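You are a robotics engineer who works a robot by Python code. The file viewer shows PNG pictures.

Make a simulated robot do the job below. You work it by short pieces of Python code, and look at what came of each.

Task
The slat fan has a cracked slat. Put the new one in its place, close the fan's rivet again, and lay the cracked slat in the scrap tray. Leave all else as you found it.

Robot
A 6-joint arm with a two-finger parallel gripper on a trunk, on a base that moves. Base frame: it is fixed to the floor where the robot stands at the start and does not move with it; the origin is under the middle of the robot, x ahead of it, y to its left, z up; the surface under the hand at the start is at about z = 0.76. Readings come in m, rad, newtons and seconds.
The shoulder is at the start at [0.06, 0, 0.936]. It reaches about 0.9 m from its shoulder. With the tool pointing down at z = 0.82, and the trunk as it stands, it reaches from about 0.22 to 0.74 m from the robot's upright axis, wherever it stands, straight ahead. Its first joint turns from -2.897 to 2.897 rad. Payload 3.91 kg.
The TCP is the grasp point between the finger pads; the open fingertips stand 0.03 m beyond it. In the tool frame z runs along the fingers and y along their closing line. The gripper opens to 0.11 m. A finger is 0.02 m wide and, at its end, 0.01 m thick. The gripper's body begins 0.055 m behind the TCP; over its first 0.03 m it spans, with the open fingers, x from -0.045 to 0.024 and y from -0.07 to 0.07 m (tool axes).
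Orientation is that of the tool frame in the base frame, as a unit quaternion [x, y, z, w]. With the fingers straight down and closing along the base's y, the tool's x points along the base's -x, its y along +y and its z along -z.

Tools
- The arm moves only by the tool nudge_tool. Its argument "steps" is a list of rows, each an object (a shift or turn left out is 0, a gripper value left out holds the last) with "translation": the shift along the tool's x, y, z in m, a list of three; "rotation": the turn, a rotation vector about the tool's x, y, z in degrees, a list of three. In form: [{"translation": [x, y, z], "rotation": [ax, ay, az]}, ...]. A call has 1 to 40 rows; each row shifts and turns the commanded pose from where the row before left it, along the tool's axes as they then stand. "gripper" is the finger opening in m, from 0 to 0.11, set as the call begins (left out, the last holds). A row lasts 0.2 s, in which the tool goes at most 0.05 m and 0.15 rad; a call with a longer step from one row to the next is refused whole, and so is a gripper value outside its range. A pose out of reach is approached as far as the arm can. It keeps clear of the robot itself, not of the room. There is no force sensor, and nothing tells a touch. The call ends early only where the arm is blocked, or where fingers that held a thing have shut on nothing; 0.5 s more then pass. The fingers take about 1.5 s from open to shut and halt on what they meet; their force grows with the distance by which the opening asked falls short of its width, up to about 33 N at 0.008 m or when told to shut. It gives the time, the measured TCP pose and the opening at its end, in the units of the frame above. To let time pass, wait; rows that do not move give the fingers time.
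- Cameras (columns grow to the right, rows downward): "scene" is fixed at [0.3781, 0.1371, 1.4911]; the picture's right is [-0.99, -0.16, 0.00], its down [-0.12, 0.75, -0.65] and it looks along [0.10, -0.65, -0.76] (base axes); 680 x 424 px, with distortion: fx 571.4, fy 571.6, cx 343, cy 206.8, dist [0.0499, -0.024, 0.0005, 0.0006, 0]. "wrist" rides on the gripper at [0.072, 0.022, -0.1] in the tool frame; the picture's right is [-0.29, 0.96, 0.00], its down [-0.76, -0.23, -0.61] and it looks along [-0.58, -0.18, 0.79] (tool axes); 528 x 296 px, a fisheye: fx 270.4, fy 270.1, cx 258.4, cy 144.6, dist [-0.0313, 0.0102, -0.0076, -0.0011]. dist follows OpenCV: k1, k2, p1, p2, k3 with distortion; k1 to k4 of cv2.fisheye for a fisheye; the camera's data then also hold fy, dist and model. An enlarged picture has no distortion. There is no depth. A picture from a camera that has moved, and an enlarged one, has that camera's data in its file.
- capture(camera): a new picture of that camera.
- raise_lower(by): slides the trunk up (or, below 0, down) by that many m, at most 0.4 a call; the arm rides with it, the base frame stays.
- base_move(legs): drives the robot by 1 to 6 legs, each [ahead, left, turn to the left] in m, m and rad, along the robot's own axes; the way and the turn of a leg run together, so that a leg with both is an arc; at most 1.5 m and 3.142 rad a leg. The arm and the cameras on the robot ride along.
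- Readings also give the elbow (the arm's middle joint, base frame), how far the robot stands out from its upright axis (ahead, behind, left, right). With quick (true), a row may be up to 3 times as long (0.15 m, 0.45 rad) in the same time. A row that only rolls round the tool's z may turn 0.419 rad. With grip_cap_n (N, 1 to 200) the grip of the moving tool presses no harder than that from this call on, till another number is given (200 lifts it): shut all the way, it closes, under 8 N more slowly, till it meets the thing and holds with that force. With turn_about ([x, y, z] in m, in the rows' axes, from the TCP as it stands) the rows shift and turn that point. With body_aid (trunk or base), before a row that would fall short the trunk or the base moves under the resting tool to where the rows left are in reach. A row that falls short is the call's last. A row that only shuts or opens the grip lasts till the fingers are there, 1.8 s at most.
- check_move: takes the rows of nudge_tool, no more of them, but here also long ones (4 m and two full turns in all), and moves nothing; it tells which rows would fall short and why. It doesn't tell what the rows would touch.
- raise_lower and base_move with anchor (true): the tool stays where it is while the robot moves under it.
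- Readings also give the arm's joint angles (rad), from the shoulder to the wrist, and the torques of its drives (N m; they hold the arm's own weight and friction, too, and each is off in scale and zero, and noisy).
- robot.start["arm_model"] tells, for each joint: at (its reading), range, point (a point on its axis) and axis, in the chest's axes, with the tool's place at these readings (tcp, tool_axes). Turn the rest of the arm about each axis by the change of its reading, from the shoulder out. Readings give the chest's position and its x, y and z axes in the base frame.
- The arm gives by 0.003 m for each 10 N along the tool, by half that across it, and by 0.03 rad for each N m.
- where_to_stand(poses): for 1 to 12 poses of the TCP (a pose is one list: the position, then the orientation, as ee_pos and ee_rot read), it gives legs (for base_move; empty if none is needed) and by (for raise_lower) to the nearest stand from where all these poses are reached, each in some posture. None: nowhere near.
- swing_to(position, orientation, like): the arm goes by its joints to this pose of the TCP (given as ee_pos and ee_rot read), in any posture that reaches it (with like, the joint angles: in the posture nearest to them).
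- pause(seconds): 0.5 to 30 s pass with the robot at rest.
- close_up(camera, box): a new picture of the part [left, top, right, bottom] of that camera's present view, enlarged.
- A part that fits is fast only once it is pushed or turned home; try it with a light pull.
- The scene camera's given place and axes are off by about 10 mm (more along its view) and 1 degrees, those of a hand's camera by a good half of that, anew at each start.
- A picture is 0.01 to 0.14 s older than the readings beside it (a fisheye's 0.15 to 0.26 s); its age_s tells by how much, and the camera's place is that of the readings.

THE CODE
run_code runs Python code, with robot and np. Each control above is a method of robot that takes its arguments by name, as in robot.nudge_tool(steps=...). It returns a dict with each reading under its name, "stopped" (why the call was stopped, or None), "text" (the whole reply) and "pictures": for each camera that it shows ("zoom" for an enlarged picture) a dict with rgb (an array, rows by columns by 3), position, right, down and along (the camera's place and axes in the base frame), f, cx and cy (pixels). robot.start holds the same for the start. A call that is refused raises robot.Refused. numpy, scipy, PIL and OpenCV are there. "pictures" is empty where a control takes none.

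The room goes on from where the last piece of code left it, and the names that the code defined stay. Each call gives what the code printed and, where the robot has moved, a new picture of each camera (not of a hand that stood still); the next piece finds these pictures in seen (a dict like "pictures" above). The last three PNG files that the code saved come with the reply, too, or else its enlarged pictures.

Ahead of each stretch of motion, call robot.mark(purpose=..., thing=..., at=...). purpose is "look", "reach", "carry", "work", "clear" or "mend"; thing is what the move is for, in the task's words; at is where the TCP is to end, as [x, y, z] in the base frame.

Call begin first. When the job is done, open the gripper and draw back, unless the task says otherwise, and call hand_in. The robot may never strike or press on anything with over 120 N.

Request:
begin()

```text
The code runs in /workdir/runs/start0.
time_s: 0.0
ee_pos: [0.1879, -0.4744, 0.9326]
ee_rot: [0.0, 1.0, 0.0, 0.0]
grip_width: 0.11
joint angles: [1.306, 0.581, 0.0, 1.258, 0.0, 1.302, -1.306]
joint torques: [-1.89, -18.4, -2.23, -8.74, -0.01, 0.15, 0.2]
elbow: [0.1069, -0.1696, 1.2564]
trunk travel left (down, up): [-0.376, 0.214]
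robot x, y, heading: [-0.0023, 0.0027, -0.001]
stands out: [0.296, 0.296, 0.296, 0.544]
chest position: [0.0012, -0.0012, 0.9356]
chest axes: [[1.0, 0.0, 0.0], [0.0, 1.0, 0.0006], [0.0, -0.0006, 1.0]]
at 0 s; pictures: scene, wrist
```

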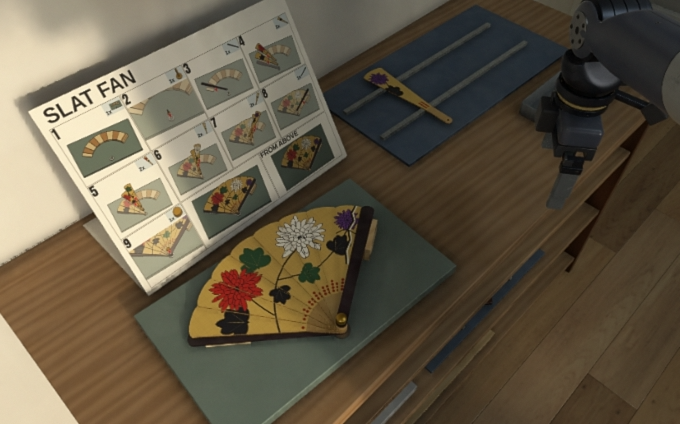

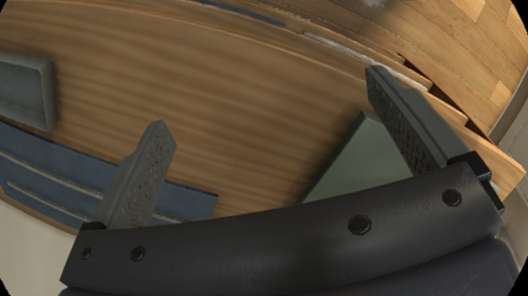

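```python
from PIL import Image
import cv2
print(robot.start.keys())
print(robot.start['arm_model'])
for k,v in robot.start['pictures'].items():
    print(k,{a:b for a,b in v.items() if a!='rgb'})
def cu(cam,box,name):
    r=robot.close_up(camera=cam,box=box)
    p=r['pictures']['zoom']
    Image.fromarray(p['rgb']).save(name)
    print(name,p['rgb'].shape,{a:b for a,b in p.items() if a!='rgb'})
    return p
z1=cu('scene',[20,40,200,190],'a.png')
z2=cu('scene',[170,0,350,150],'b.png')
z3=cu('scene',[80,140,260,300],'c.png')
```

```text
dict_keys(['stopped', 'text', 'time_s', 'ee_pos', 'ee_rot', 'grip_width', 'joint angles', 'joint torques', 'elbow', 'trunk travel left (down, up)', 'robot x, y, heading', 'stands out', 'chest position', 'chest axes', 'pictures', 'arm_model'])
{'at': [1.30638, 0.58102, 0.0, 1.25891, -0.00017, 1.30167, -1.30638], 'range': [[-2.86234, 2.86234], [-1.46608, 2.05949], [0.0, 0.0], [0.03491, 2.6529], [-2.86234, 2.86234], [-2.00713, 2.00713], [-3.00197, 3.00197]], 'point': [[0.06, 0.0005, -0.1655], [0.06, 0.0006, 0.0002], [0.0757, -0.0572, 0.0915], [0.1057, -0.1679, 0.321], [0.1307, -0.2602, 0.2635], [0.1883, -0.4729, 0.2029], [0.1882, -0.4729, 0.1329]], 'axis': [[0.0, -0.0006, -1.0], [0.9652, 0.2614, -0.0002], [0.0, 0.0, 0.0], [0.9652, 0.2614, -0.0002], [0.252, -0.9306, -0.2653], [0.9652, 0.2614, -0.0003], [-0.0001, -0.0007, -1.0]], 'slides': [False, False, False, False, False, False, False], 'tcp': [0.1882, -0.473, -0.0021], 'tool_axes': [[-1.0, 0.0, 0.0001], [0.0, 1.0, -0.0007], [-0.0001, -0.0007, -1.0]]}
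scene {'position': array([0.3781, 0.1371, 1.4911]), 'right': array([-0.9872, -0.1593,  0.    ]), 'down': array([-0.1205,  0.7467, -0.6542]), 'along': array([ 0.1042, -0.6458, -0.7563]), 'f': 571.4, 'cx': 343.0, 'cy': 206.8, 'fy': 571.6, 'dist': array([ 0.0499, -0.024 ,  0.0005,  0.0006,  0.    ]), 'model': 'radial', 'age_s': 0.055}
wrist {'position': array([ 0.1164, -0.4525,  1.0332]), 'right': array([0.2913, 0.9566, 0.0019]), 'down': array([ 0.7597, -0.2325,  0.6073]), 'along': array([ 0.5814, -0.1754, -0.7945]), 'f': 270.4, 'cx': 258.4, 'cy': 144.6, 'fy': 270.1, 'dist': array([-0.0313,  0.0102, -0.0076, -0.0011]), 'model': 'fisheye', 'age_s': 0.226}
a.png (423, 680, 3) {'position': array([0.3781, 0.1371, 1.4911]), 'right': array([-0.9872, -0.1593,  0.    ]), 'down': array([-0.1205,  0.7467, -0.6542]), 'along': array([ 0.1042, -0.6458, -0.7563]), 'f': 1623.3, 'cx': 986.8, 'cy': 470.8, 'age_s': 0.055}
b.png (423, 680, 3) {'position': array([0.3781, 0.1371, 1.4911]), 'right': array([-0.9872, -0.1593,  0.    ]), 'down': array([-0.1205,  0.7467, -0.6542]), 'along': array([ 0.1042, -0.6458, -0.7563]), 'f': 1623.3, 'cx': 574.8, 'cy': 583.9, 'age_s': 0.055}
c.png (423, 680, 3) {'position': array([0.3781, 0.1371, 1.4911]), 'right': array([-0.9872, -0.1593,  0.    ]), 'down': array([-0.1205,  0.7467, -0.6542]), 'along': array([ 0.1042, -0.6458, -0.7563]), 'f': 1515.9, 'cx': 795.7, 'cy': 176.8, 'age_s': 0.055}
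at 0 s; pictures: a.png, b.png, c.png
```

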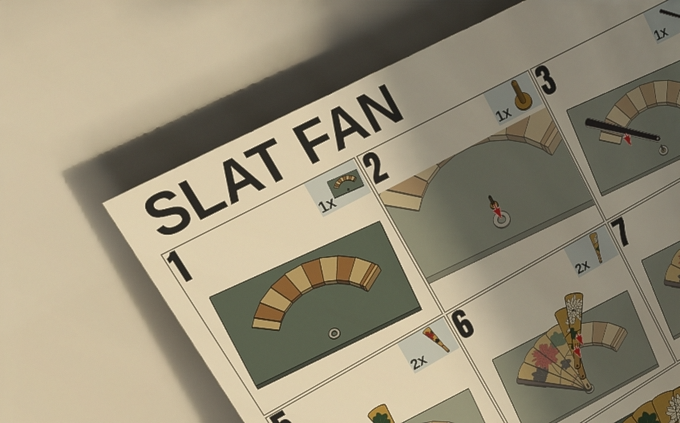

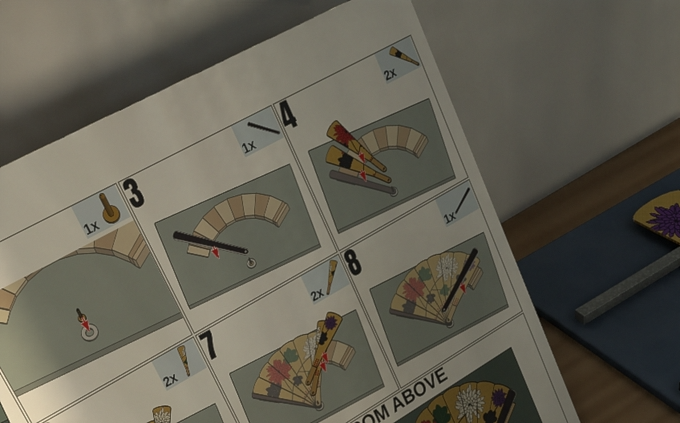

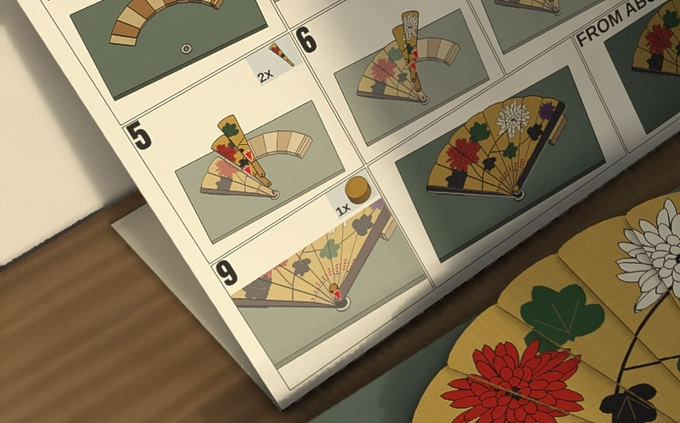

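```python
z1=cu('scene',[180,195,400,355],'a.png')
z2=cu('scene',[290,195,400,275],'b.png')
z3=cu('scene',[350,55,470,135],'c.png')
```

```text
a.png (423, 680, 3) {'position': array([0.3781, 0.1371, 1.4911]), 'right': array([-0.9872, -0.1593,  0.    ]), 'down': array([-0.1205,  0.7467, -0.6542]), 'along': array([ 0.1042, -0.6458, -0.7563]), 'f': 1518.2, 'cx': 480.1, 'cy': 31.3, 'age_s': 0.055}
b.png (423, 680, 3) {'position': array([0.3781, 0.1371, 1.4911]), 'right': array([-0.9872, -0.1593,  0.    ]), 'down': array([-0.1205,  0.7467, -0.6542]), 'along': array([ 0.1042, -0.6458, -0.7563]), 'f': 3028.6, 'cx': 329.5, 'cy': 62.4, 'age_s': 0.055}
c.png (423, 680, 3) {'position': array([0.3781, 0.1371, 1.4911]), 'right': array([-0.9872, -0.1593,  0.    ]), 'down': array([-0.1205,  0.7467, -0.6542]), 'along': array([ 0.1042, -0.6458, -0.7563]), 'f': 3031.8, 'cx': -14.4, 'cy': 802.8, 'age_s': 0.055}
at 0 s; pictures: a.png, b.png, c.png
```

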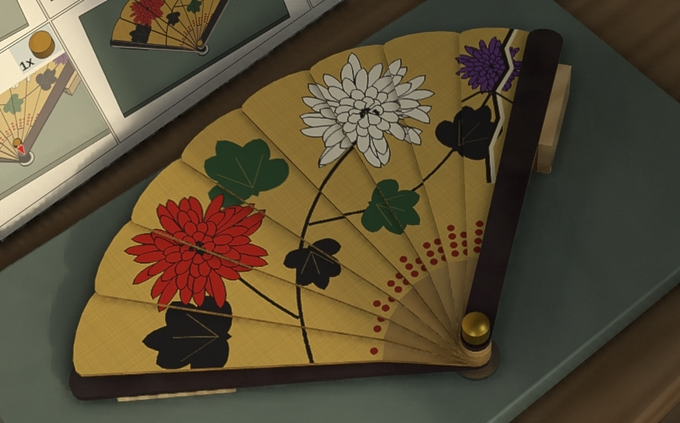

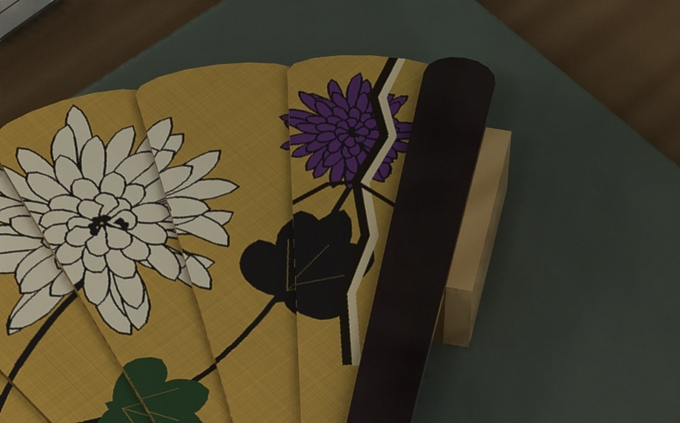

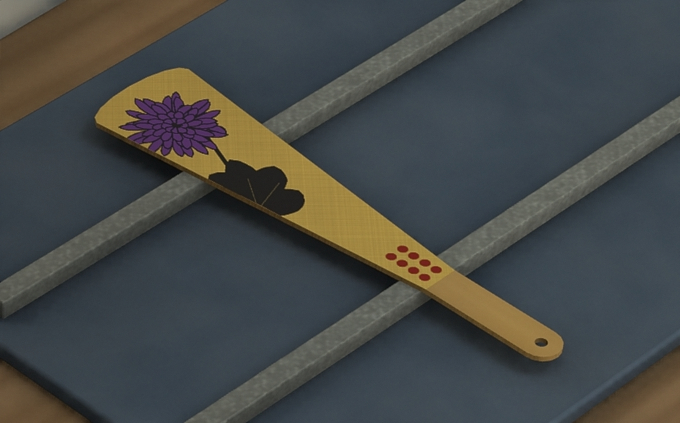

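```python
z1=cu('scene',[305,295,385,345],'a.png')
z2=cu('scene',[320,0,600,180],'b.png')
z3=cu('scene',[245,115,345,200],'c.png')
```

```text
a.png (423, 680, 3) {'position': array([0.3781, 0.1371, 1.4911]), 'right': array([-0.9872, -0.1593,  0.    ]), 'down': array([-0.1205,  0.7467, -0.6542]), 'along': array([ 0.1042, -0.6458, -0.7563]), 'f': 4864.2, 'cx': 322.8, 'cy': -749.1, 'age_s': 0.055}
b.png (423, 680, 3) {'position': array([0.3781, 0.1371, 1.4911]), 'right': array([-0.9872, -0.1593,  0.    ]), 'down': array([-0.1205,  0.7467, -0.6542]), 'along': array([ 0.1042, -0.6458, -0.7563]), 'f': 1352.1, 'cx': 66.1, 'cy': 486.3, 'age_s': 0.055}
c.png (423, 680, 3) {'position': array([0.3781, 0.1371, 1.4911]), 'right': array([-0.9872, -0.1593,  0.    ]), 'down': array([-0.1205,  0.7467, -0.6542]), 'along': array([ 0.1042, -0.6458, -0.7563]), 'f': 2850.3, 'cx': 579.2, 'cy': 457.2, 'age_s': 0.055}
at 0 s; pictures: a.png, b.png, c.png
```

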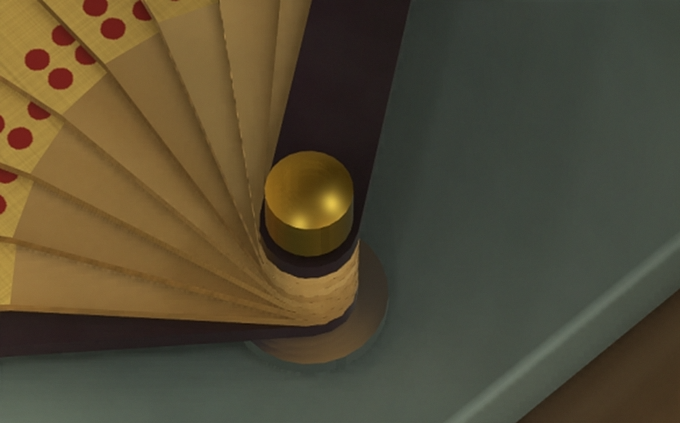

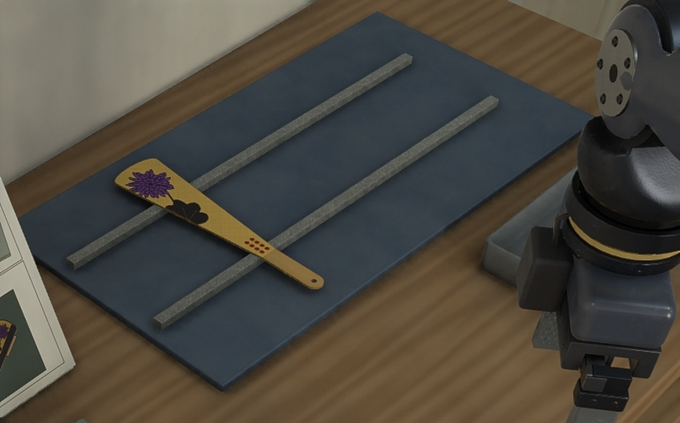

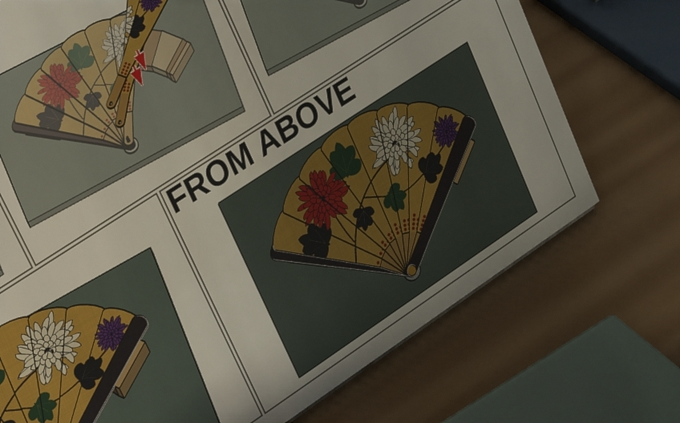

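```python
z1=cu('scene',[60,112,150,182],'a.png')
z2=cu('scene',[120,60,215,140],'b.png')
z3=cu('scene',[190,50,265,118],'c.png')
```

```text
a.png (423, 680, 3) {'position': array([0.3781, 0.1371, 1.4911]), 'right': array([-0.9872, -0.1593,  0.    ]), 'down': array([-0.1205,  0.7467, -0.6542]), 'along': array([ 0.1042, -0.6458, -0.7563]), 'f': 3474.0, 'cx': 1775.2, 'cy': 572.8, 'age_s': 0.055}
b.png (423, 680, 3) {'position': array([0.3781, 0.1371, 1.4911]), 'right': array([-0.9872, -0.1593,  0.    ]), 'down': array([-0.1205,  0.7467, -0.6542]), 'along': array([ 0.1042, -0.6458, -0.7563]), 'f': 3034.9, 'cx': 1266.6, 'cy': 775.7, 'age_s': 0.055}
c.png (423, 680, 3) {'position': array([0.3781, 0.1371, 1.4911]), 'right': array([-0.9872, -0.1593,  0.    ]), 'down': array([-0.1205,  0.7467, -0.6542]), 'along': array([ 0.1042, -0.6458, -0.7563]), 'f': 3570.6, 'cx': 1059.0, 'cy': 975.7, 'age_s': 0.055}
at 0 s; pictures: a.png, b.png, c.png
```

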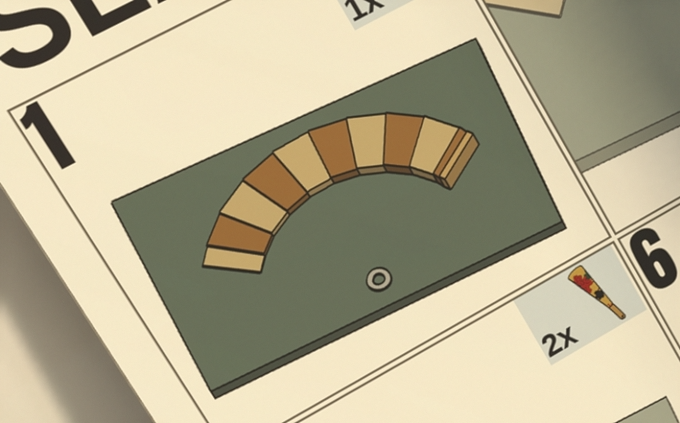

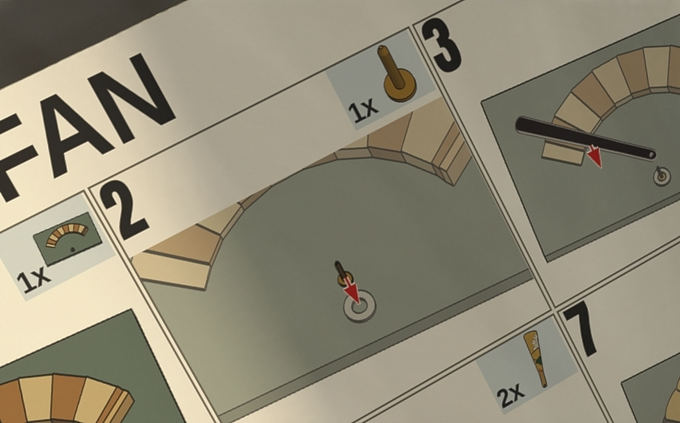

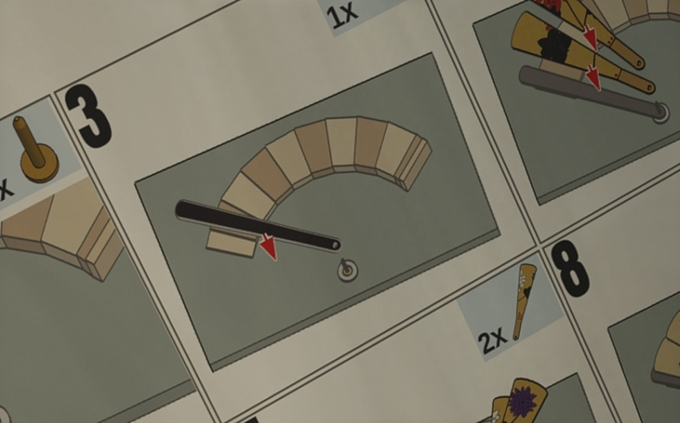

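```python
z1=cu('scene',[210,100,285,162],'a.png')
z2=cu('scene',[255,65,330,135],'b.png')
z3=cu('scene',[120,200,205,280],'c.png')
```

```text
a.png (423, 680, 3) {'position': array([0.3781, 0.1371, 1.4911]), 'right': array([-0.9872, -0.1593,  0.    ]), 'down': array([-0.1205,  0.7467, -0.6542]), 'along': array([ 0.1042, -0.6458, -0.7563]), 'f': 3906.0, 'cx': 991.3, 'cy': 728.5, 'age_s': 0.055}
b.png (423, 680, 3) {'position': array([0.3781, 0.1371, 1.4911]), 'right': array([-0.9872, -0.1593,  0.    ]), 'down': array([-0.1205,  0.7467, -0.6542]), 'along': array([ 0.1042, -0.6458, -0.7563]), 'f': 3469.9, 'cx': 645.9, 'cy': 858.6, 'age_s': 0.055}
c.png (423, 680, 3) {'position': array([0.3781, 0.1371, 1.4911]), 'right': array([-0.9872, -0.1593,  0.    ]), 'down': array([-0.1205,  0.7467, -0.6542]), 'along': array([ 0.1042, -0.6458, -0.7563]), 'f': 3034.9, 'cx': 1293.7, 'cy': 36.0, 'age_s': 0.055}
at 0 s; pictures: a.png, b.png, c.png
```

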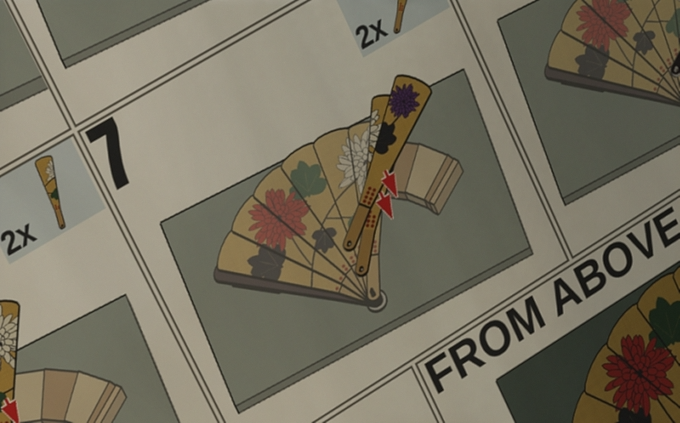

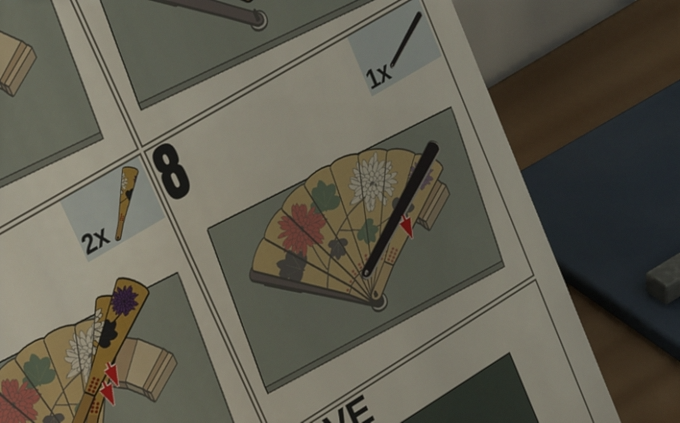

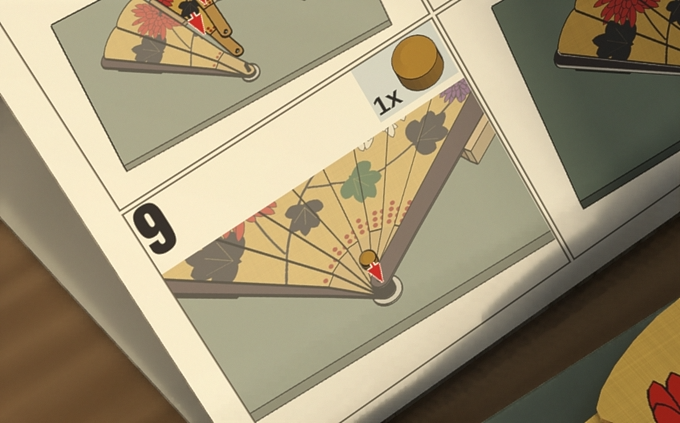

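```python
from scipy.spatial.transform import Rotation as Rot
from scipy.optimize import least_squares
np.set_printoptions(precision=4,suppress=True,linewidth=150)
def camR(p):
    R=np.array([p['right'],p['down'],p['along']]).T
    u,s,vt=np.linalg.svd(R); return u@vt
def Kmat(p): return np.array([[p['f'],0,p['cx']],[0,p.get('fy',p['f']),p['cy']],[0,0,1.]])
def proj_c(p,Xc):
    Xc=np.asarray(Xc,float).reshape(-1,3)
    m=p.get('model')
    fy=p.get('fy',p['f'])
    if m=='fisheye':
        r=np.hypot(Xc[:,0],Xc[:,1]); th=np.arctan2(r,Xc[:,2]); k=p['dist']
        td=th*(1+k[0]*th**2+k[1]*th**4+k[2]*th**6+k[3]*th**8)
        s=td/np.maximum(r,1e-12)
        return np.c_[p['f']*Xc[:,0]*s+p['cx'],fy*Xc[:,1]*s+p['cy']]
    x=Xc[:,0]/Xc[:,2];y=Xc[:,1]/Xc[:,2]
    if m=='radial':
        k1,k2,p1,p2,k3=p['dist'];r2=x*x+y*y;d=1+k1*r2+k2*r2*r2+k3*r2**3
        x,y=x*d+2*p1*x*y+p2*(r2+2*x*x),y*d+p1*(r2+2*y*y)+2*p2*x*y
    return np.c_[p['f']*x+p['cx'],fy*y+p['cy']]
def proj(p,X):
    X=np.asarray(X,float).reshape(-1,3)
    return proj_c(p,(X-p['position'])@camR(p))
def ray_c(p,uv):
    uv=np.asarray(uv,float).reshape(-1,1,2)
    m=p.get('model')
    if m=='fisheye': n=cv2.fisheye.undistortPoints(uv,Kmat(p),np.array(p['dist']))
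    elif m=='radial': n=cv2.undistortPoints(uv,Kmat(p),np.array(p['dist']))
    else: n=cv2.undistortPoints(uv,Kmat(p),None)
    n=n.reshape(-1,2); d=np.c_[n,np.ones(len(n))]
    return d/np.linalg.norm(d,axis=1)[:,None]
def ray(p,uv): return ray_c(p,uv)@camR(p).T
def onz(p,uv,z):
    d=ray(p,uv); t=(z-p['position'][2])/d[:,2]
    return p['position']+d*t[:,None]
def topmap(p,x0,x1,y0,y1,z,res,grid=0.05):
    xs=np.arange(x0,x1,res); ys=np.arange(y1,y0,-res)
    X,Y=np.meshgrid(xs,ys)
    uv=proj(p,np.c_[X.ravel(),Y.ravel(),np.full(X.size,z)]).astype(np.float32)
    im=cv2.remap(p['rgb'],uv[:,0].reshape(X.shape),uv[:,1].reshape(X.shape),cv2.INTER_CUBIC)
    im=np.ascontiguousarray((255*(im/255.)**0.7).astype(np.uint8))
    if grid:
        for gx in np.arange(np.ceil(x0/grid)*grid,x1,grid):
            c=int(round((gx-x0)/res))
            cv2.putText(im,'%.2f'%gx,(c-14,10),0,0.35,(255,255,0),1)
            for gy in np.arange(np.ceil(y0/grid)*grid,y1,grid):
                r=int(round((y1-gy)/res)); cv2.drawMarker(im,(c,r),(0,255,255),0,4,1)
        for gy in np.arange(np.ceil(y0/grid)*grid,y1,grid):
            r=int(round((y1-gy)/res)); cv2.putText(im,'%.2f'%gy,(0,r+3),0,0.35,(255,255,0),1)
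    return im
S0=robot.start['pictures']['scene'];W0=robot.start['pictures']['wrist']
Image.fromarray(topmap(S0,-0.2,0.9,-1.1,0.0,0.76,0.0012)).save('a.png')
Image.fromarray(topmap(W0,-0.2,0.9,-1.1,0.0,0.76,0.0012)).save('b.png')
zw=cu('wrist',[0,30,180,200],'c.png')
```

```text
c.png (528, 528, 3) {'position': array([ 0.1164, -0.4525,  1.0332]), 'right': array([0.2913, 0.9566, 0.0019]), 'down': array([ 0.7597, -0.2325,  0.6073]), 'along': array([ 0.5814, -0.1754, -0.7945]), 'f': 367.9, 'cx': 638.3, 'cy': 344.4, 'age_s': 0.226}
at 0 s; pictures: a.png, b.png, c.png
```

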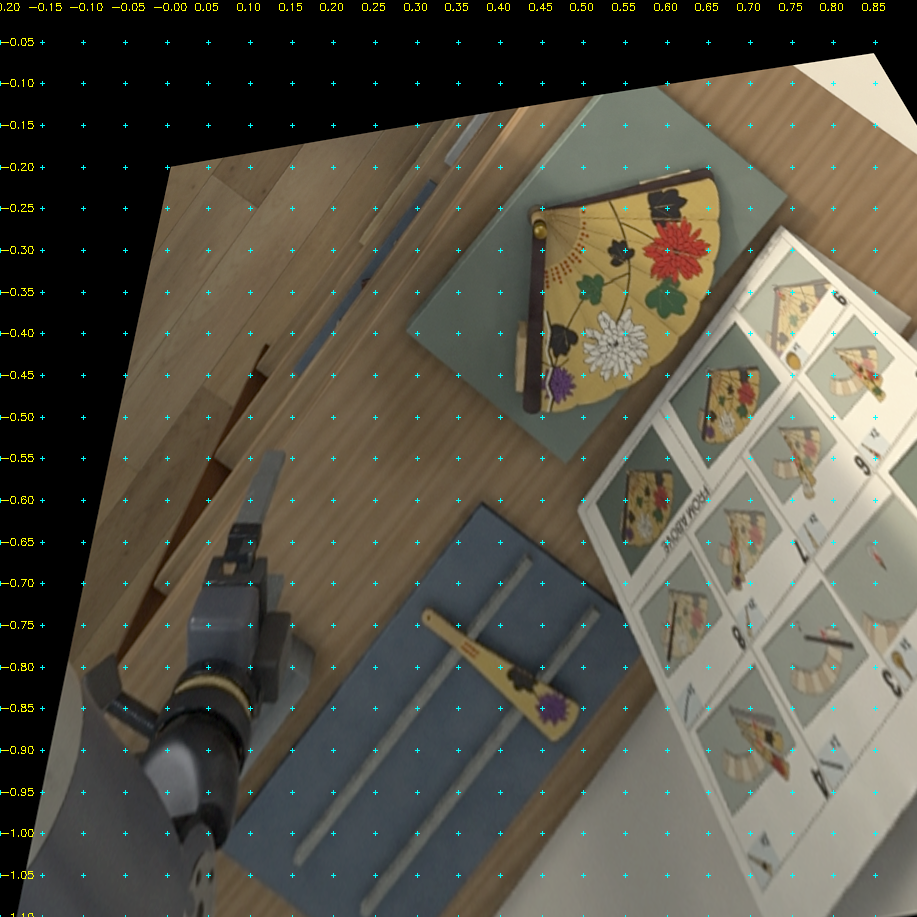

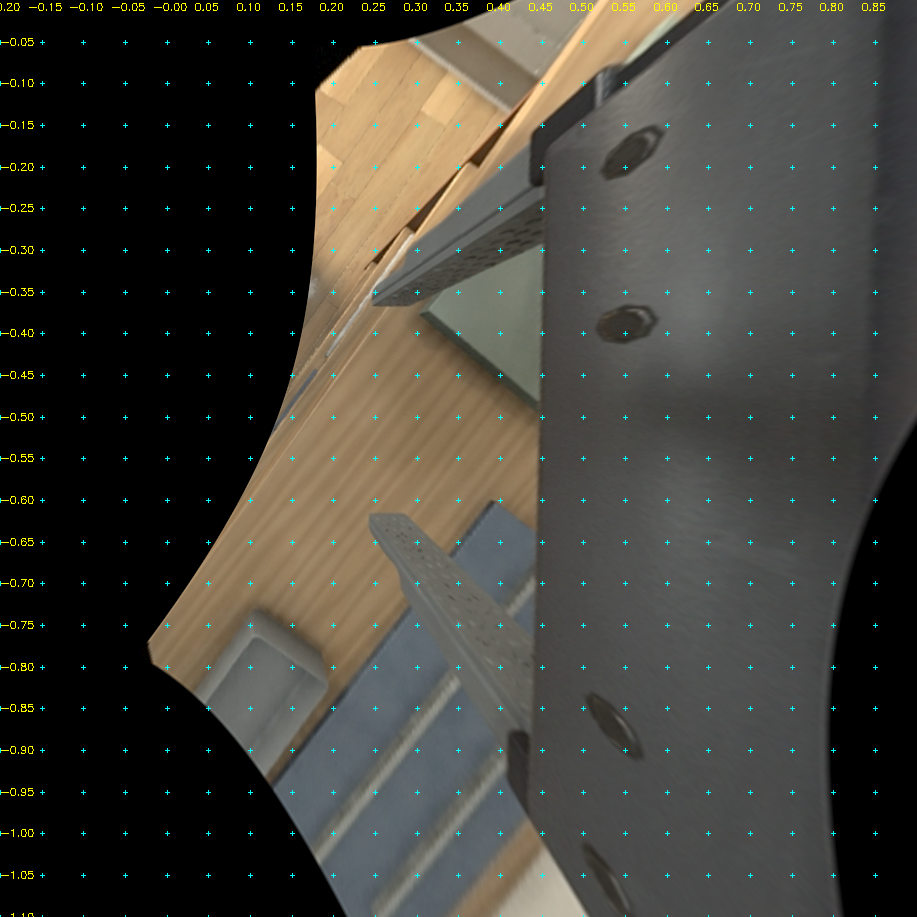

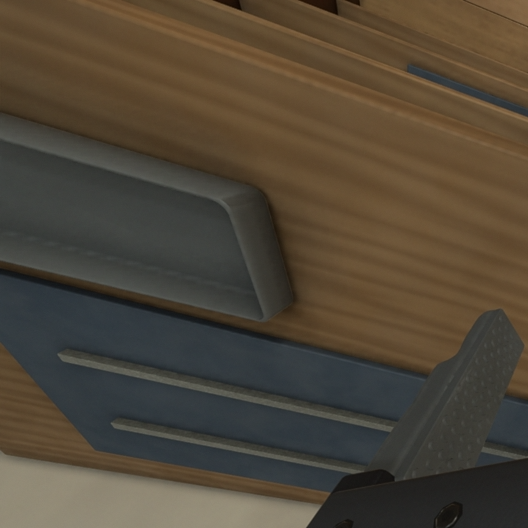

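```python
def cu(cam,box,name=None,g=0.75):
    r=robot.close_up(camera=cam,box=[int(round(b)) for b in box])
    p=dict(r['pictures']['zoom']); p['cam']=cam; p['box']=box
    p['ee_pos']=r.get('ee_pos');p['ee_rot']=r.get('ee_rot')
    if name:
        Image.fromarray((255*(p['rgb']/255.)**g).astype(np.uint8)).save(name)
        print(name,p['rgb'].shape,p['f'],p['cx'],p['cy'],p['along'])
    return p
zf1=cu('wrist',[110,110,200,200],'a.png')
zf2=cu('wrist',[345,55,435,145],'b.png')
zf3=cu('scene',[520,140,610,215],'c.png')
r=robot.capture(camera='wrist');print(r['text']);print(r.keys())
```

```text
a.png (528, 528, 3) 1289.3 811.3 205.9 [ 0.5814 -0.1754 -0.7945]
b.png (528, 528, 3) 1082.0 -360.1 488.3 [ 0.5814 -0.1754 -0.7945]
c.png (423, 680, 3) 3245.0 -910.1 377.3 [ 0.1042 -0.6458 -0.7563]
taken
dict_keys(['stopped', 'text', 'taken', 'pictures'])
at 0 s; pictures: a.png, b.png, c.png
```

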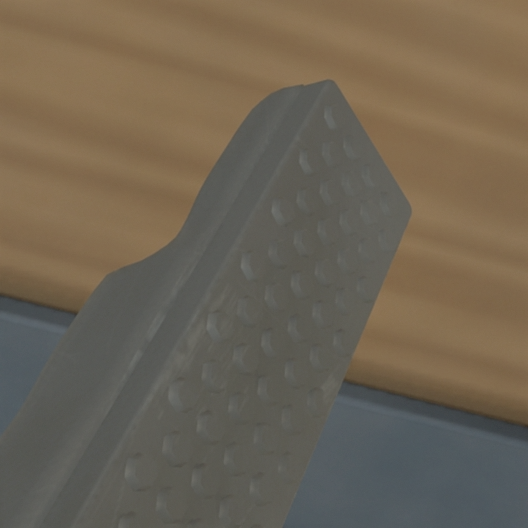

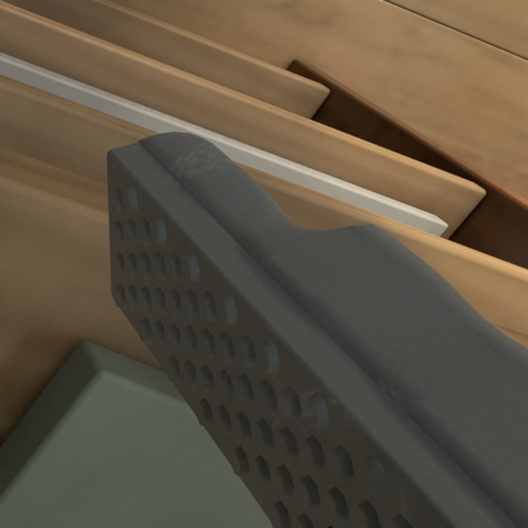

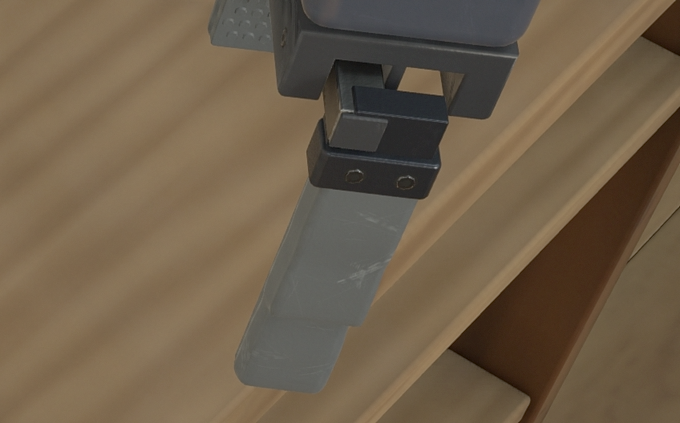

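```python
st=robot.start
print(st['ee_pos'],st['ee_rot'],st['grip_width'],st['joint angles'])
print(repr(W0['position'].tolist()),W0['right'].tolist(),W0['down'].tolist(),W0['along'].tolist())
Rt=Rot.from_quat(st['ee_rot']).as_matrix();pt=np.array(st['ee_pos'])
print('cam in tool',Rt.T@(W0['position']-pt),'\n',(Rt.T@camR(W0)).T)
ztip=pt[2]-0.03
for p,uv in [(zf1,[[331,79],[412,211]]),(zf2,[[107,152],[113,300]])]:
    print((onz(p,uv,ztip)-pt)@Rt)
tips=np.array([[sx*0.009,sy*0.055,0.03] for sy in(-1,1) for sx in (1,-1)])
print(proj(zf3,tips@Rt.T+pt))
zs=cu('scene',[350,55,470,135])
P=onz(zs,[[541,342],[95,119],[189,68],[135,82],[427,289],[455,271],[530,356],[557,333]],0.776);print(P)
print(np.linalg.norm(P-P[0],axis=1),np.linalg.norm(P[1]-P[2]),np.linalg.norm(P[4]-P[5]),np.linalg.norm(P[6]-P[7]))
zr=cu('scene',[305,295,385,345])
P=onz(zr,[[309,190],[265,190],[353,190]],0.81);print(P,np.linalg.norm(P[1]-P[2]))
for z in np.arange(0.81,0.755,-0.005): print(round(z,3),proj(zr,[P[0,0],P[0,1],z]))
zfan0=cu('scene',[180,195,400,355]);ztop0=cu('scene',[290,195,400,275]);zmid0=cu('scene',[290,260,400,340])
zl0=cu('scene',[180,280,290,360]);zl1=cu('scene',[190,205,300,285])
```

```text
[0.1879, -0.4744, 0.9326] [0.0, 1.0, 0.0, 0.0] 0.11 [1.306, 0.581, 0.0, 1.258, 0.0, 1.302, -1.306]
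[0.1164, -0.4525, 1.0332] [0.2913, 0.9566, 0.0019] [0.7597, -0.2325, 0.6073] [0.5814, -0.1754, -0.7945]
cam in tool [ 0.0715  0.0219 -0.1006] 
 [[-0.2913  0.9566 -0.0019]
 [-0.7597 -0.2325 -0.6073]
 [-0.5814 -0.1754  0.7945]]
[[ 0.0107 -0.0558  0.03  ]
 [-0.0099 -0.056   0.03  ]]
[[ 0.0089  0.0631  0.03  ]
 [-0.0122  0.063   0.03  ]]
[[239.5148  40.6773]
 [169.6854  33.1988]
 [271.1654 350.2309]
 [194.946  341.3371]]
[[ 0.3146 -0.7212  0.776 ]
 [ 0.4906 -0.8261  0.776 ]
 [ 0.4585 -0.8647  0.776 ]
 [ 0.4783 -0.8522  0.776 ]
 [ 0.3569 -0.7443  0.776 ]
 [ 0.3474 -0.7562  0.776 ]
 [ 0.3182 -0.713   0.776 ]
 [ 0.3091 -0.7271  0.776 ]]
[0.     0.2048 0.2032 0.2097 0.0482 0.048  0.009  0.008 ] 0.05026609326292444 0.015235405969449476 0.016820100895307787
[[ 0.4427 -0.2497  0.81  ]
 [ 0.4496 -0.2486  0.81  ]
 [ 0.4358 -0.2508  0.81  ]] 0.013960486516717795
0.81 [[309. 190.]]
0.805 [[309.0671 205.9379]]
0.8 [[309.1335 221.721 ]]
0.795 [[309.1994 237.3518]]
0.79 [[309.2645 252.8322]]
0.785 [[309.3291 268.1646]]
0.78 [[309.393 283.351]]
0.775 [[309.4563 298.3934]]
0.77 [[309.5191 313.294 ]]
0.765 [[309.5812 328.0547]]
0.76 [[309.6428 342.6775]]
0.755 [[309.7038 357.1643]]
at 0 s; pictures: 026_zoom.png, 027_zoom.png, 028_zoom.png
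```

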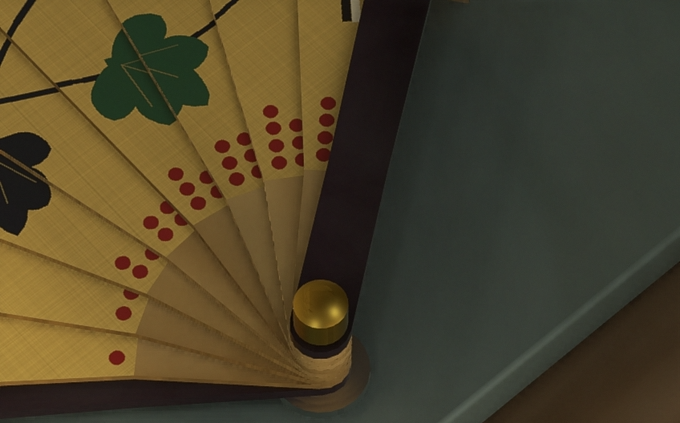

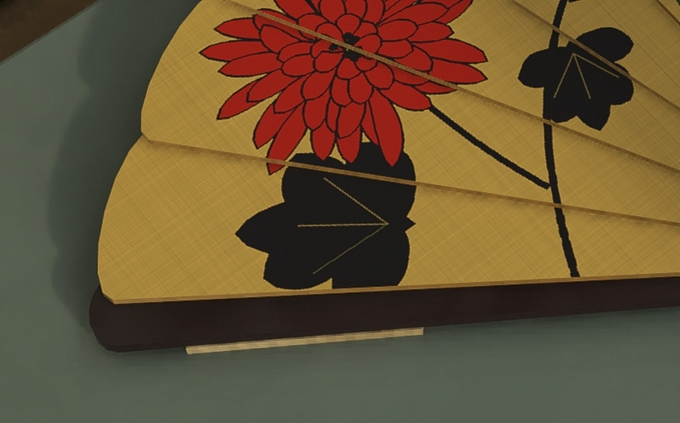

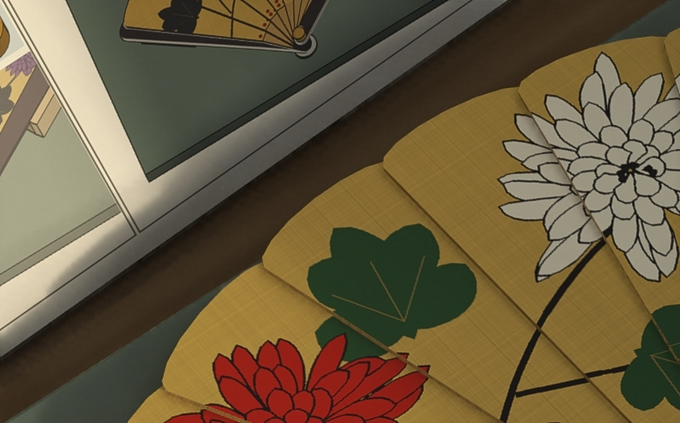

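```python
def Rdown(psi):
    c,s=np.cos(np.radians(psi)),np.sin(np.radians(psi))
    return np.array([[c,s,0],[s,-c,0],[0,0,-1.]])
def Q(psi): return Rot.from_matrix(Rdown(psi)).as_quat().tolist()
poses=[[0.453,-0.247,0.83]+Q(90),[0.353,-0.74,0.80]+Q(141),[0.353,-0.74,0.88]+Q(141),[0.31,-0.80,0.88]+Q(141),[0.11,-0.83,0.80]+Q(52)]
print(robot.where_to_stand(poses=poses)['text'])
# table edge and others
zb=cu('scene',[320,0,600,180])
print('rails',onz(zb,[[71,260],[408,56],[158,320],[494,98]],0.776))
print('mat',onz(zb,[[222,388],[378,12],[590,115]],0.763))
print('green',onz(S0,[[351,180],[456,265],[134,315],[263,423]],0.77))
print('edge',onz(S0,[[338,423],[645,123]],0.76))
print('sheet',onz(S0,[[347,156],[149,296],[84,224]],0.76))
print('tray rim (wrist)',onz(zw,[[226,203],[262,320],[0,140],[0,262]],0.785))
print('tray foot (wrist)',onz(zw,[[265,190],[295,300],[0,113]],0.76))
print('mat (wrist)',onz(zw,[[97,450]],0.763),onz(zw,[[60,354],[113,423]],0.776))
print('guard',onz(zfan0,[[477,335],[545,30]],0.80))
z=cu('scene',[330,130,680,424],'a.png',0.6)
```

```text
legs: [[-0.15, -0.45, 0.0]]
by: 0.0
rails [[ 0.5116 -0.7157  0.776 ]
 [ 0.2384 -1.068   0.776 ]
 [ 0.433  -0.6548  0.776 ]
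 [ 0.1597 -1.0085  0.776 ]]
mat [[ 0.3772 -0.601   0.763 ]
 [ 0.2658 -1.1682  0.763 ]
 [ 0.0685 -1.0151  0.763 ]]
green [[ 0.4735 -0.5417  0.77  ]
 [ 0.2881 -0.39    0.77  ]
 [ 0.7391 -0.2301  0.77  ]
 [ 0.5194 -0.1101  0.77  ]]
edge [[ 0.4274 -0.1285  0.76  ]
 [-0.0565 -0.788   0.76  ]]
sheet [[ 0.4912 -0.6098  0.76  ]
 [ 0.735  -0.2689  0.76  ]
 [ 0.8911 -0.3831  0.76  ]]
tray rim (wrist) [[ 0.1075 -0.7316  0.785 ]
 [ 0.1855 -0.7902  0.785 ]
 [ 0.0407 -0.8255  0.785 ]
 [ 0.0914 -0.9264  0.785 ]]
tray foot (wrist) [[ 0.1078 -0.725   0.76  ]
 [ 0.1849 -0.7793  0.76  ]
 [ 0.0234 -0.8436  0.76  ]]
mat (wrist) [[ 0.2773 -1.168   0.763 ]] [[ 0.1636 -1.007   0.776 ]
 [ 0.2427 -1.0656  0.776 ]]
guard [[ 0.4421 -0.2494  0.8   ]
 [ 0.4349 -0.4603  0.8   ]]
a.png (423, 680, 3) 827.9 176.6 111.0 [ 0.1042 -0.6458 -0.7563]
at 0 s; pictures: scene, wrist, a.png
```

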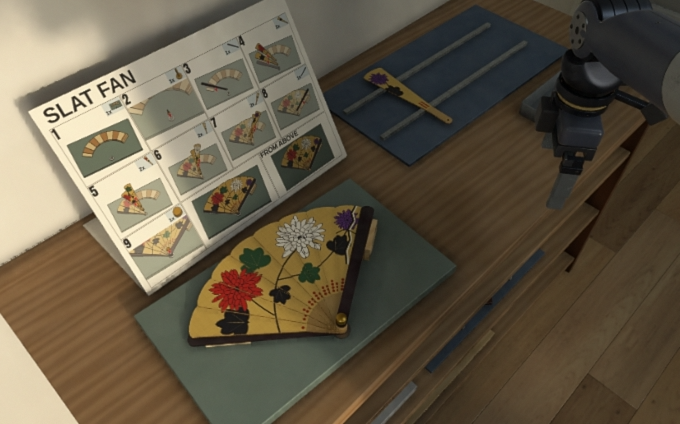

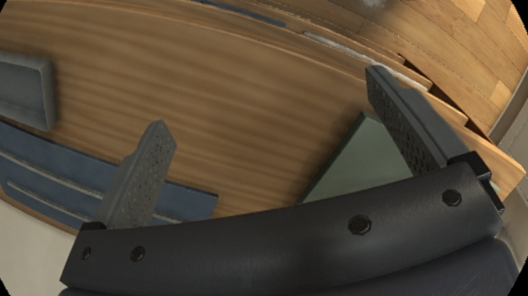

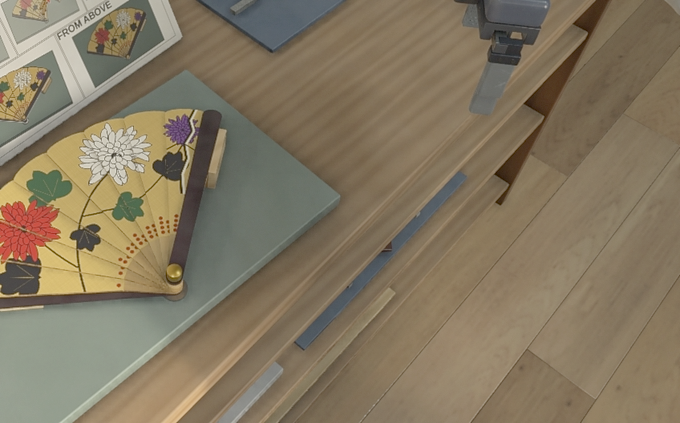

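```python
robot.mark(purpose='reach',thing="rivet cap (stand from which fan, new slat and scrap tray are in reach)",at=[0.188,-0.474,0.933])
r=robot.base_move(legs=[[-0.15,-0.31,0.0]],anchor=True)
print(r['text']);last=r
```

```text
time_s: 7.3
ee_pos: [0.1885, -0.4778, 0.9345]
ee_rot: [0.004, 1.0, 0.0, 0.0]
grip_width: 0.11
joint angles: [0.534, 0.155, 0.0, 1.826, 0.0, 1.161, -0.534]
joint torques: [-1.19, -10.35, -2.17, -8.1, 0.11, 0.07, 0.16]
elbow: [-0.0661, -0.3258, 1.3008]
trunk travel left (down, up): [-0.376, 0.214]
robot x, y, heading: [-0.1451, -0.3115, -0.01]
stands out: [0.392, 0.296, 0.296, 0.296]
chest position: [-0.1483, -0.3136, 0.9362]
chest axes: [[1.0, -0.0062, 0.0001], [0.0062, 1.0, -0.0001], [-0.0001, 0.0001, 1.0]]
at 7 s; pictures: scene, wrist
```

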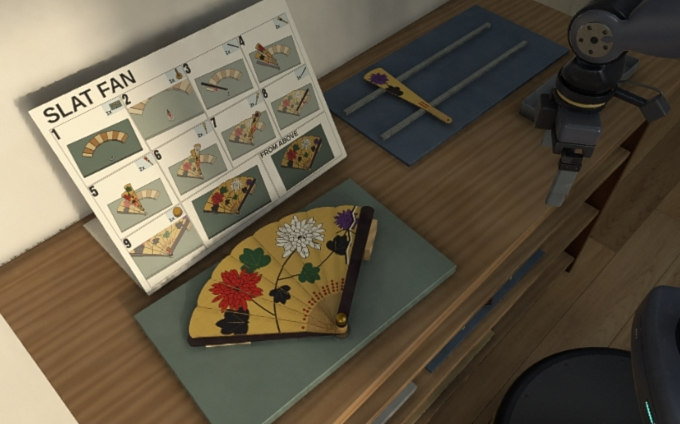

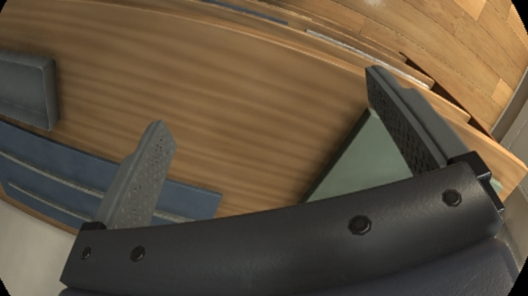

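```python
import time
from scipy.spatial.transform import Slerp
Wb=robot.capture(camera='wrist')['pictures']['wrist']
cmd_p=np.array(last['ee_pos'],float);cmd_R=Rot.from_quat(last['ee_rot']).as_matrix()
log=[]
def yaw(R): return np.degrees(np.arctan2(R[1,0],R[0,0]))
def rows_for(poses,p=None,R=None):
    p=cmd_p if p is None else p;R=cmd_R if R is None else R
    rows=[]
    for (p1,R1) in poses:
        rows.append({'translation':(R.T@(p1-p)).tolist(),'rotation':np.degrees(Rot.from_matrix(R.T@R1).as_rotvec()).tolist()})
        p,R=p1,R1
    return rows
def line(p0,R0,p1,R1,step=0.04,rstep=0.13):
    p0=np.array(p0,float);p1=np.array(p1,float)
    rv=Rot.from_matrix(R0.T@R1).as_rotvec()
    n=max(1,int(np.ceil(max(np.linalg.norm(p1-p0)/step,np.linalg.norm(rv)/rstep)-1e-9)))
    return [(p0+(p1-p0)*i/n,R0@Rot.from_rotvec(rv*i/n).as_matrix()) for i in range(1,n+1)]
def run(poses,**kw):
    global cmd_p,cmd_R,last
    r=robot.nudge_tool(steps=rows_for(poses),**kw)
    cmd_p,cmd_R=poses[-1][0].copy(),poses[-1][1].copy()
    last=r;log.append((cmd_p.copy(),cmd_R.copy(),{k:v for k,v in r.items() if k!='pictures'}))
    Rm=Rot.from_quat(r['ee_rot']).as_matrix()
    print('t',r['time_s'],'stopped',r['stopped'],'cmd',cmd_p,'%.2f'%yaw(cmd_R),'meas-cmd mm',(np.array(r['ee_pos'])-cmd_p)*1000,'rot deg',np.degrees(Rot.from_matrix(cmd_R.T@Rm).as_rotvec()),'grip',r['grip_width'])
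    print('   tq',r['joint torques'],'q',r['joint angles'],'chest',r['chest position'])
    return r
def go(p,psi=None,step=0.04,**kw):
    R1=cmd_R if psi is None else (Rdown(psi) if np.isscalar(psi) else psi)
    return run(line(cmd_p,cmd_R,p,R1,step),**kw)
snaps={}
def snap(name,tiles=True):
    w=dict(robot.capture(camera='wrist')['pictures']['wrist'])
    s={'w':w,'cmd':(cmd_p.copy(),cmd_R.copy()),'ee':(np.array(last['ee_pos']),Rot.from_quat(last['ee_rot']).as_matrix()),'grip':last['grip_width'],'q':last['joint angles'],'z':[]}
    if tiles:
        for x0 in (40,140,240,340):
            for y0 in (0,100):
                s['z'].append(cu('wrist',[x0,y0,x0+110,y0+110]))
    snaps[name]=s
    for k in('cmd','ee'):
        p,R=s[k];print(name,k,'cam in tool',R.T@(w['position']-p),np.degrees(Rot.from_matrix(R.T@camR(w)@(Rt.T@camR(W0)).T).as_rotvec()))
    return s
t0=time.time()
snap('s0');print(time.time()-t0)
robot.mark(purpose='reach',thing='rivet cap',at=[0.452,-0.248,0.835])
go([0.385,-0.305,0.915],125,gripper=0.05)
snap('A')
Image.fromarray(snaps['A']['w']['rgb']).resize((1056,592)).save('a.png')
```

```text
s0 cmd cam in tool [ 0.0711  0.0196 -0.0991] [ 0.0987  0.0669 -0.14  ]
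s0 ee cam in tool [ 0.0711  0.0196 -0.0991] [ 0.0987  0.0669 -0.14  ]
8.241710186004639
t 10.1 stopped None cmd [ 0.385 -0.305  0.915] 125.00 meas-cmd mm [ 0.4 -3.  -1.5] rot deg [ 0.0975 -0.3091  0.0261] grip 0.0501
   tq [-1.53, -17.8, -2.0, -8.66, 0.15, 0.18, 0.06] q [-0.019, 0.557, 0.0, 1.363, -0.003, 1.222, 0.974] chest [-0.1475, -0.3124, 0.9365]
A cmd cam in tool [ 0.0689  0.0204 -0.0965] [ 0.1787 -0.0943 -0.1384]
A ee cam in tool [ 0.071   0.0216 -0.0984] [ 0.0809  0.2146 -0.1649]
at 10 s; pictures: scene, wrist, a.png
```

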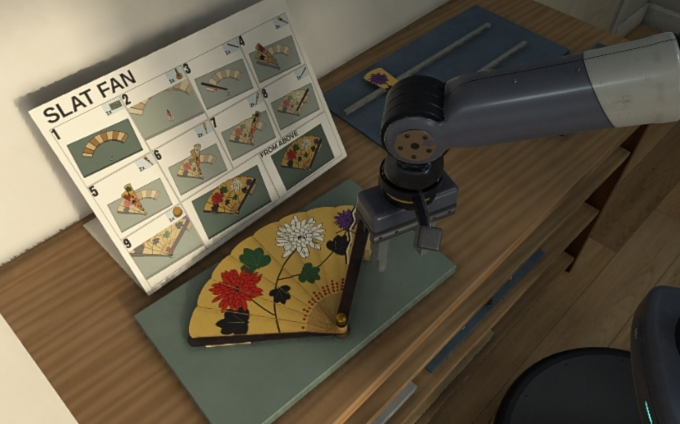

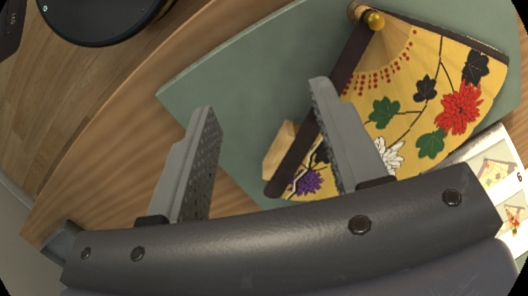

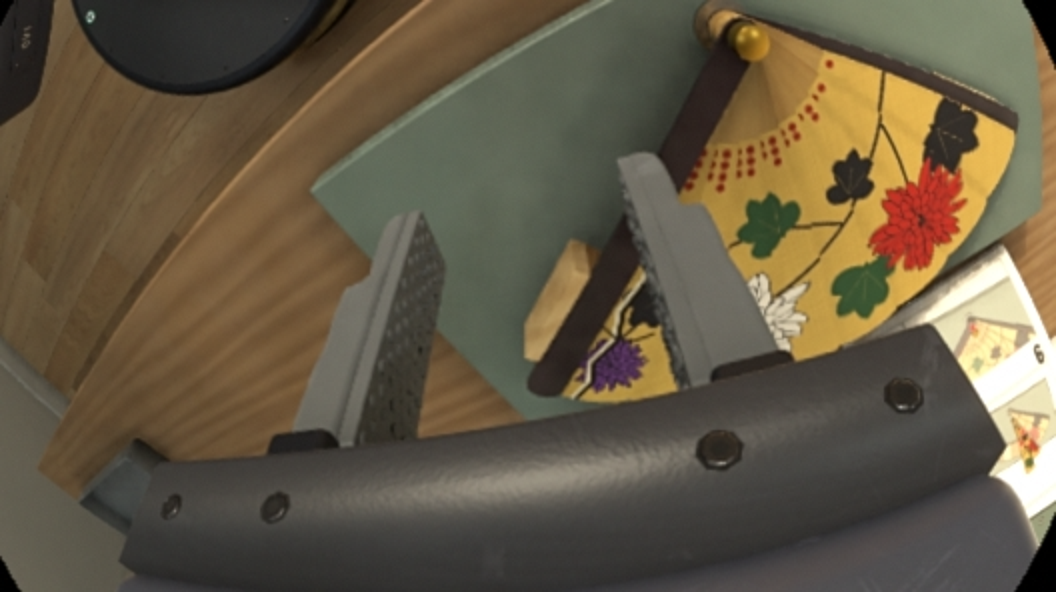

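```python
sA=snaps['A']
sA['dots']=cu('wrist',[325,0,425,100],'a.png')
sA['f1']=cu('wrist',[180,95,240,155],'b.png')
sA['f2']=cu('wrist',[290,65,350,125])
sA['z'].append(cu('wrist',[410,30,520,140]))
sA['tip']=cu('wrist',[255,115,345,205])
sA['sc']=cu('scene',[355,215,455,285],'c.png')
print(sA['w']['position'],seen['wrist']['position'],sA['dots']['position'],last['pictures'].keys())
```

```text
a.png (528, 528, 3) 918.5 -234.1 673.2 [ 0.1899 -0.5789 -0.793 ]
b.png (528, 528, 3) 1969.7 629.0 413.9 [ 0.1899 -0.5789 -0.793 ]
c.png (423, 680, 3) 3461.8 -34.8 -49.7 [ 0.1042 -0.6458 -0.7563]
[ 0.3622 -0.2369  1.0115] [ 0.3622 -0.2369  1.0115] [ 0.3622 -0.2369  1.0115] dict_keys([])
at 10 s; pictures: a.png, b.png, c.png
```

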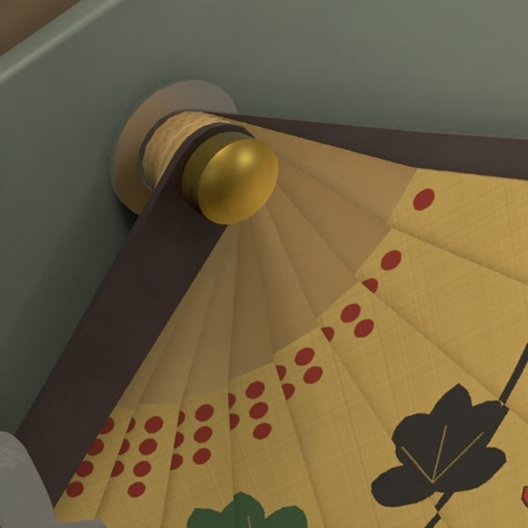

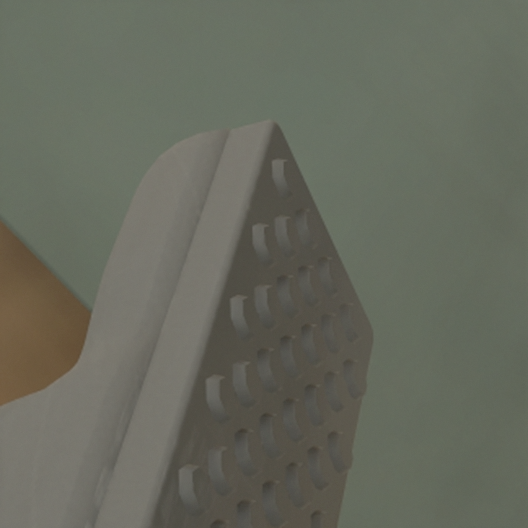

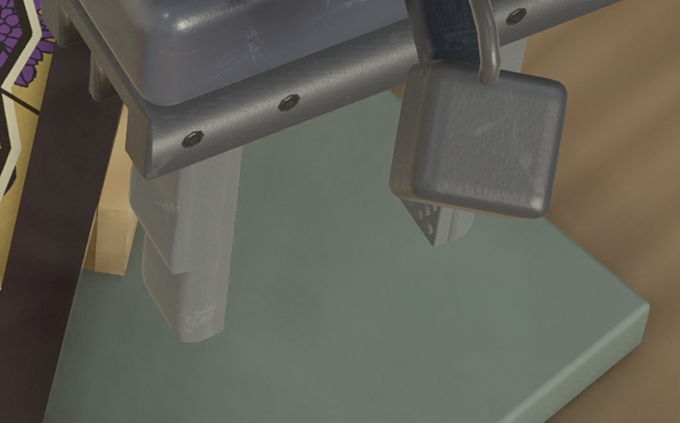

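```python
def tri(obs):
    A=np.zeros((3,3));b=np.zeros(3)
    for p,uv in obs:
        d=ray(p,uv)[0];M=np.eye(3)-np.outer(d,d);A+=M;b+=M@p['position']
    X=np.linalg.solve(A,b)
    return X,[np.linalg.norm(np.cross(X-p['position'],ray(p,uv)[0]))*1000 for p,uv in obs]
print(tri([(zr,[309,190]),(sA['dots'],[238,181])]))
print(onz(sA['dots'],[238,181],0.81),onz(sA['dots'],[238,181],0.80))
def sv(p,name,g=0.75): Image.fromarray((255*(p['rgb']/255.)**g).astype(np.uint8)).save(name)
sv(sA['f2'],'a.png');sv(sA['tip'],'b.png')
```

```text
(array([ 0.4433, -0.2371,  0.8374]), [np.float64(3.9471214553872693), np.float64(3.947121455387314)])
[[ 0.4603 -0.2396  0.81  ]] [[ 0.4652 -0.2397  0.8   ]]
at 10 s; pictures: a.png, b.png
```

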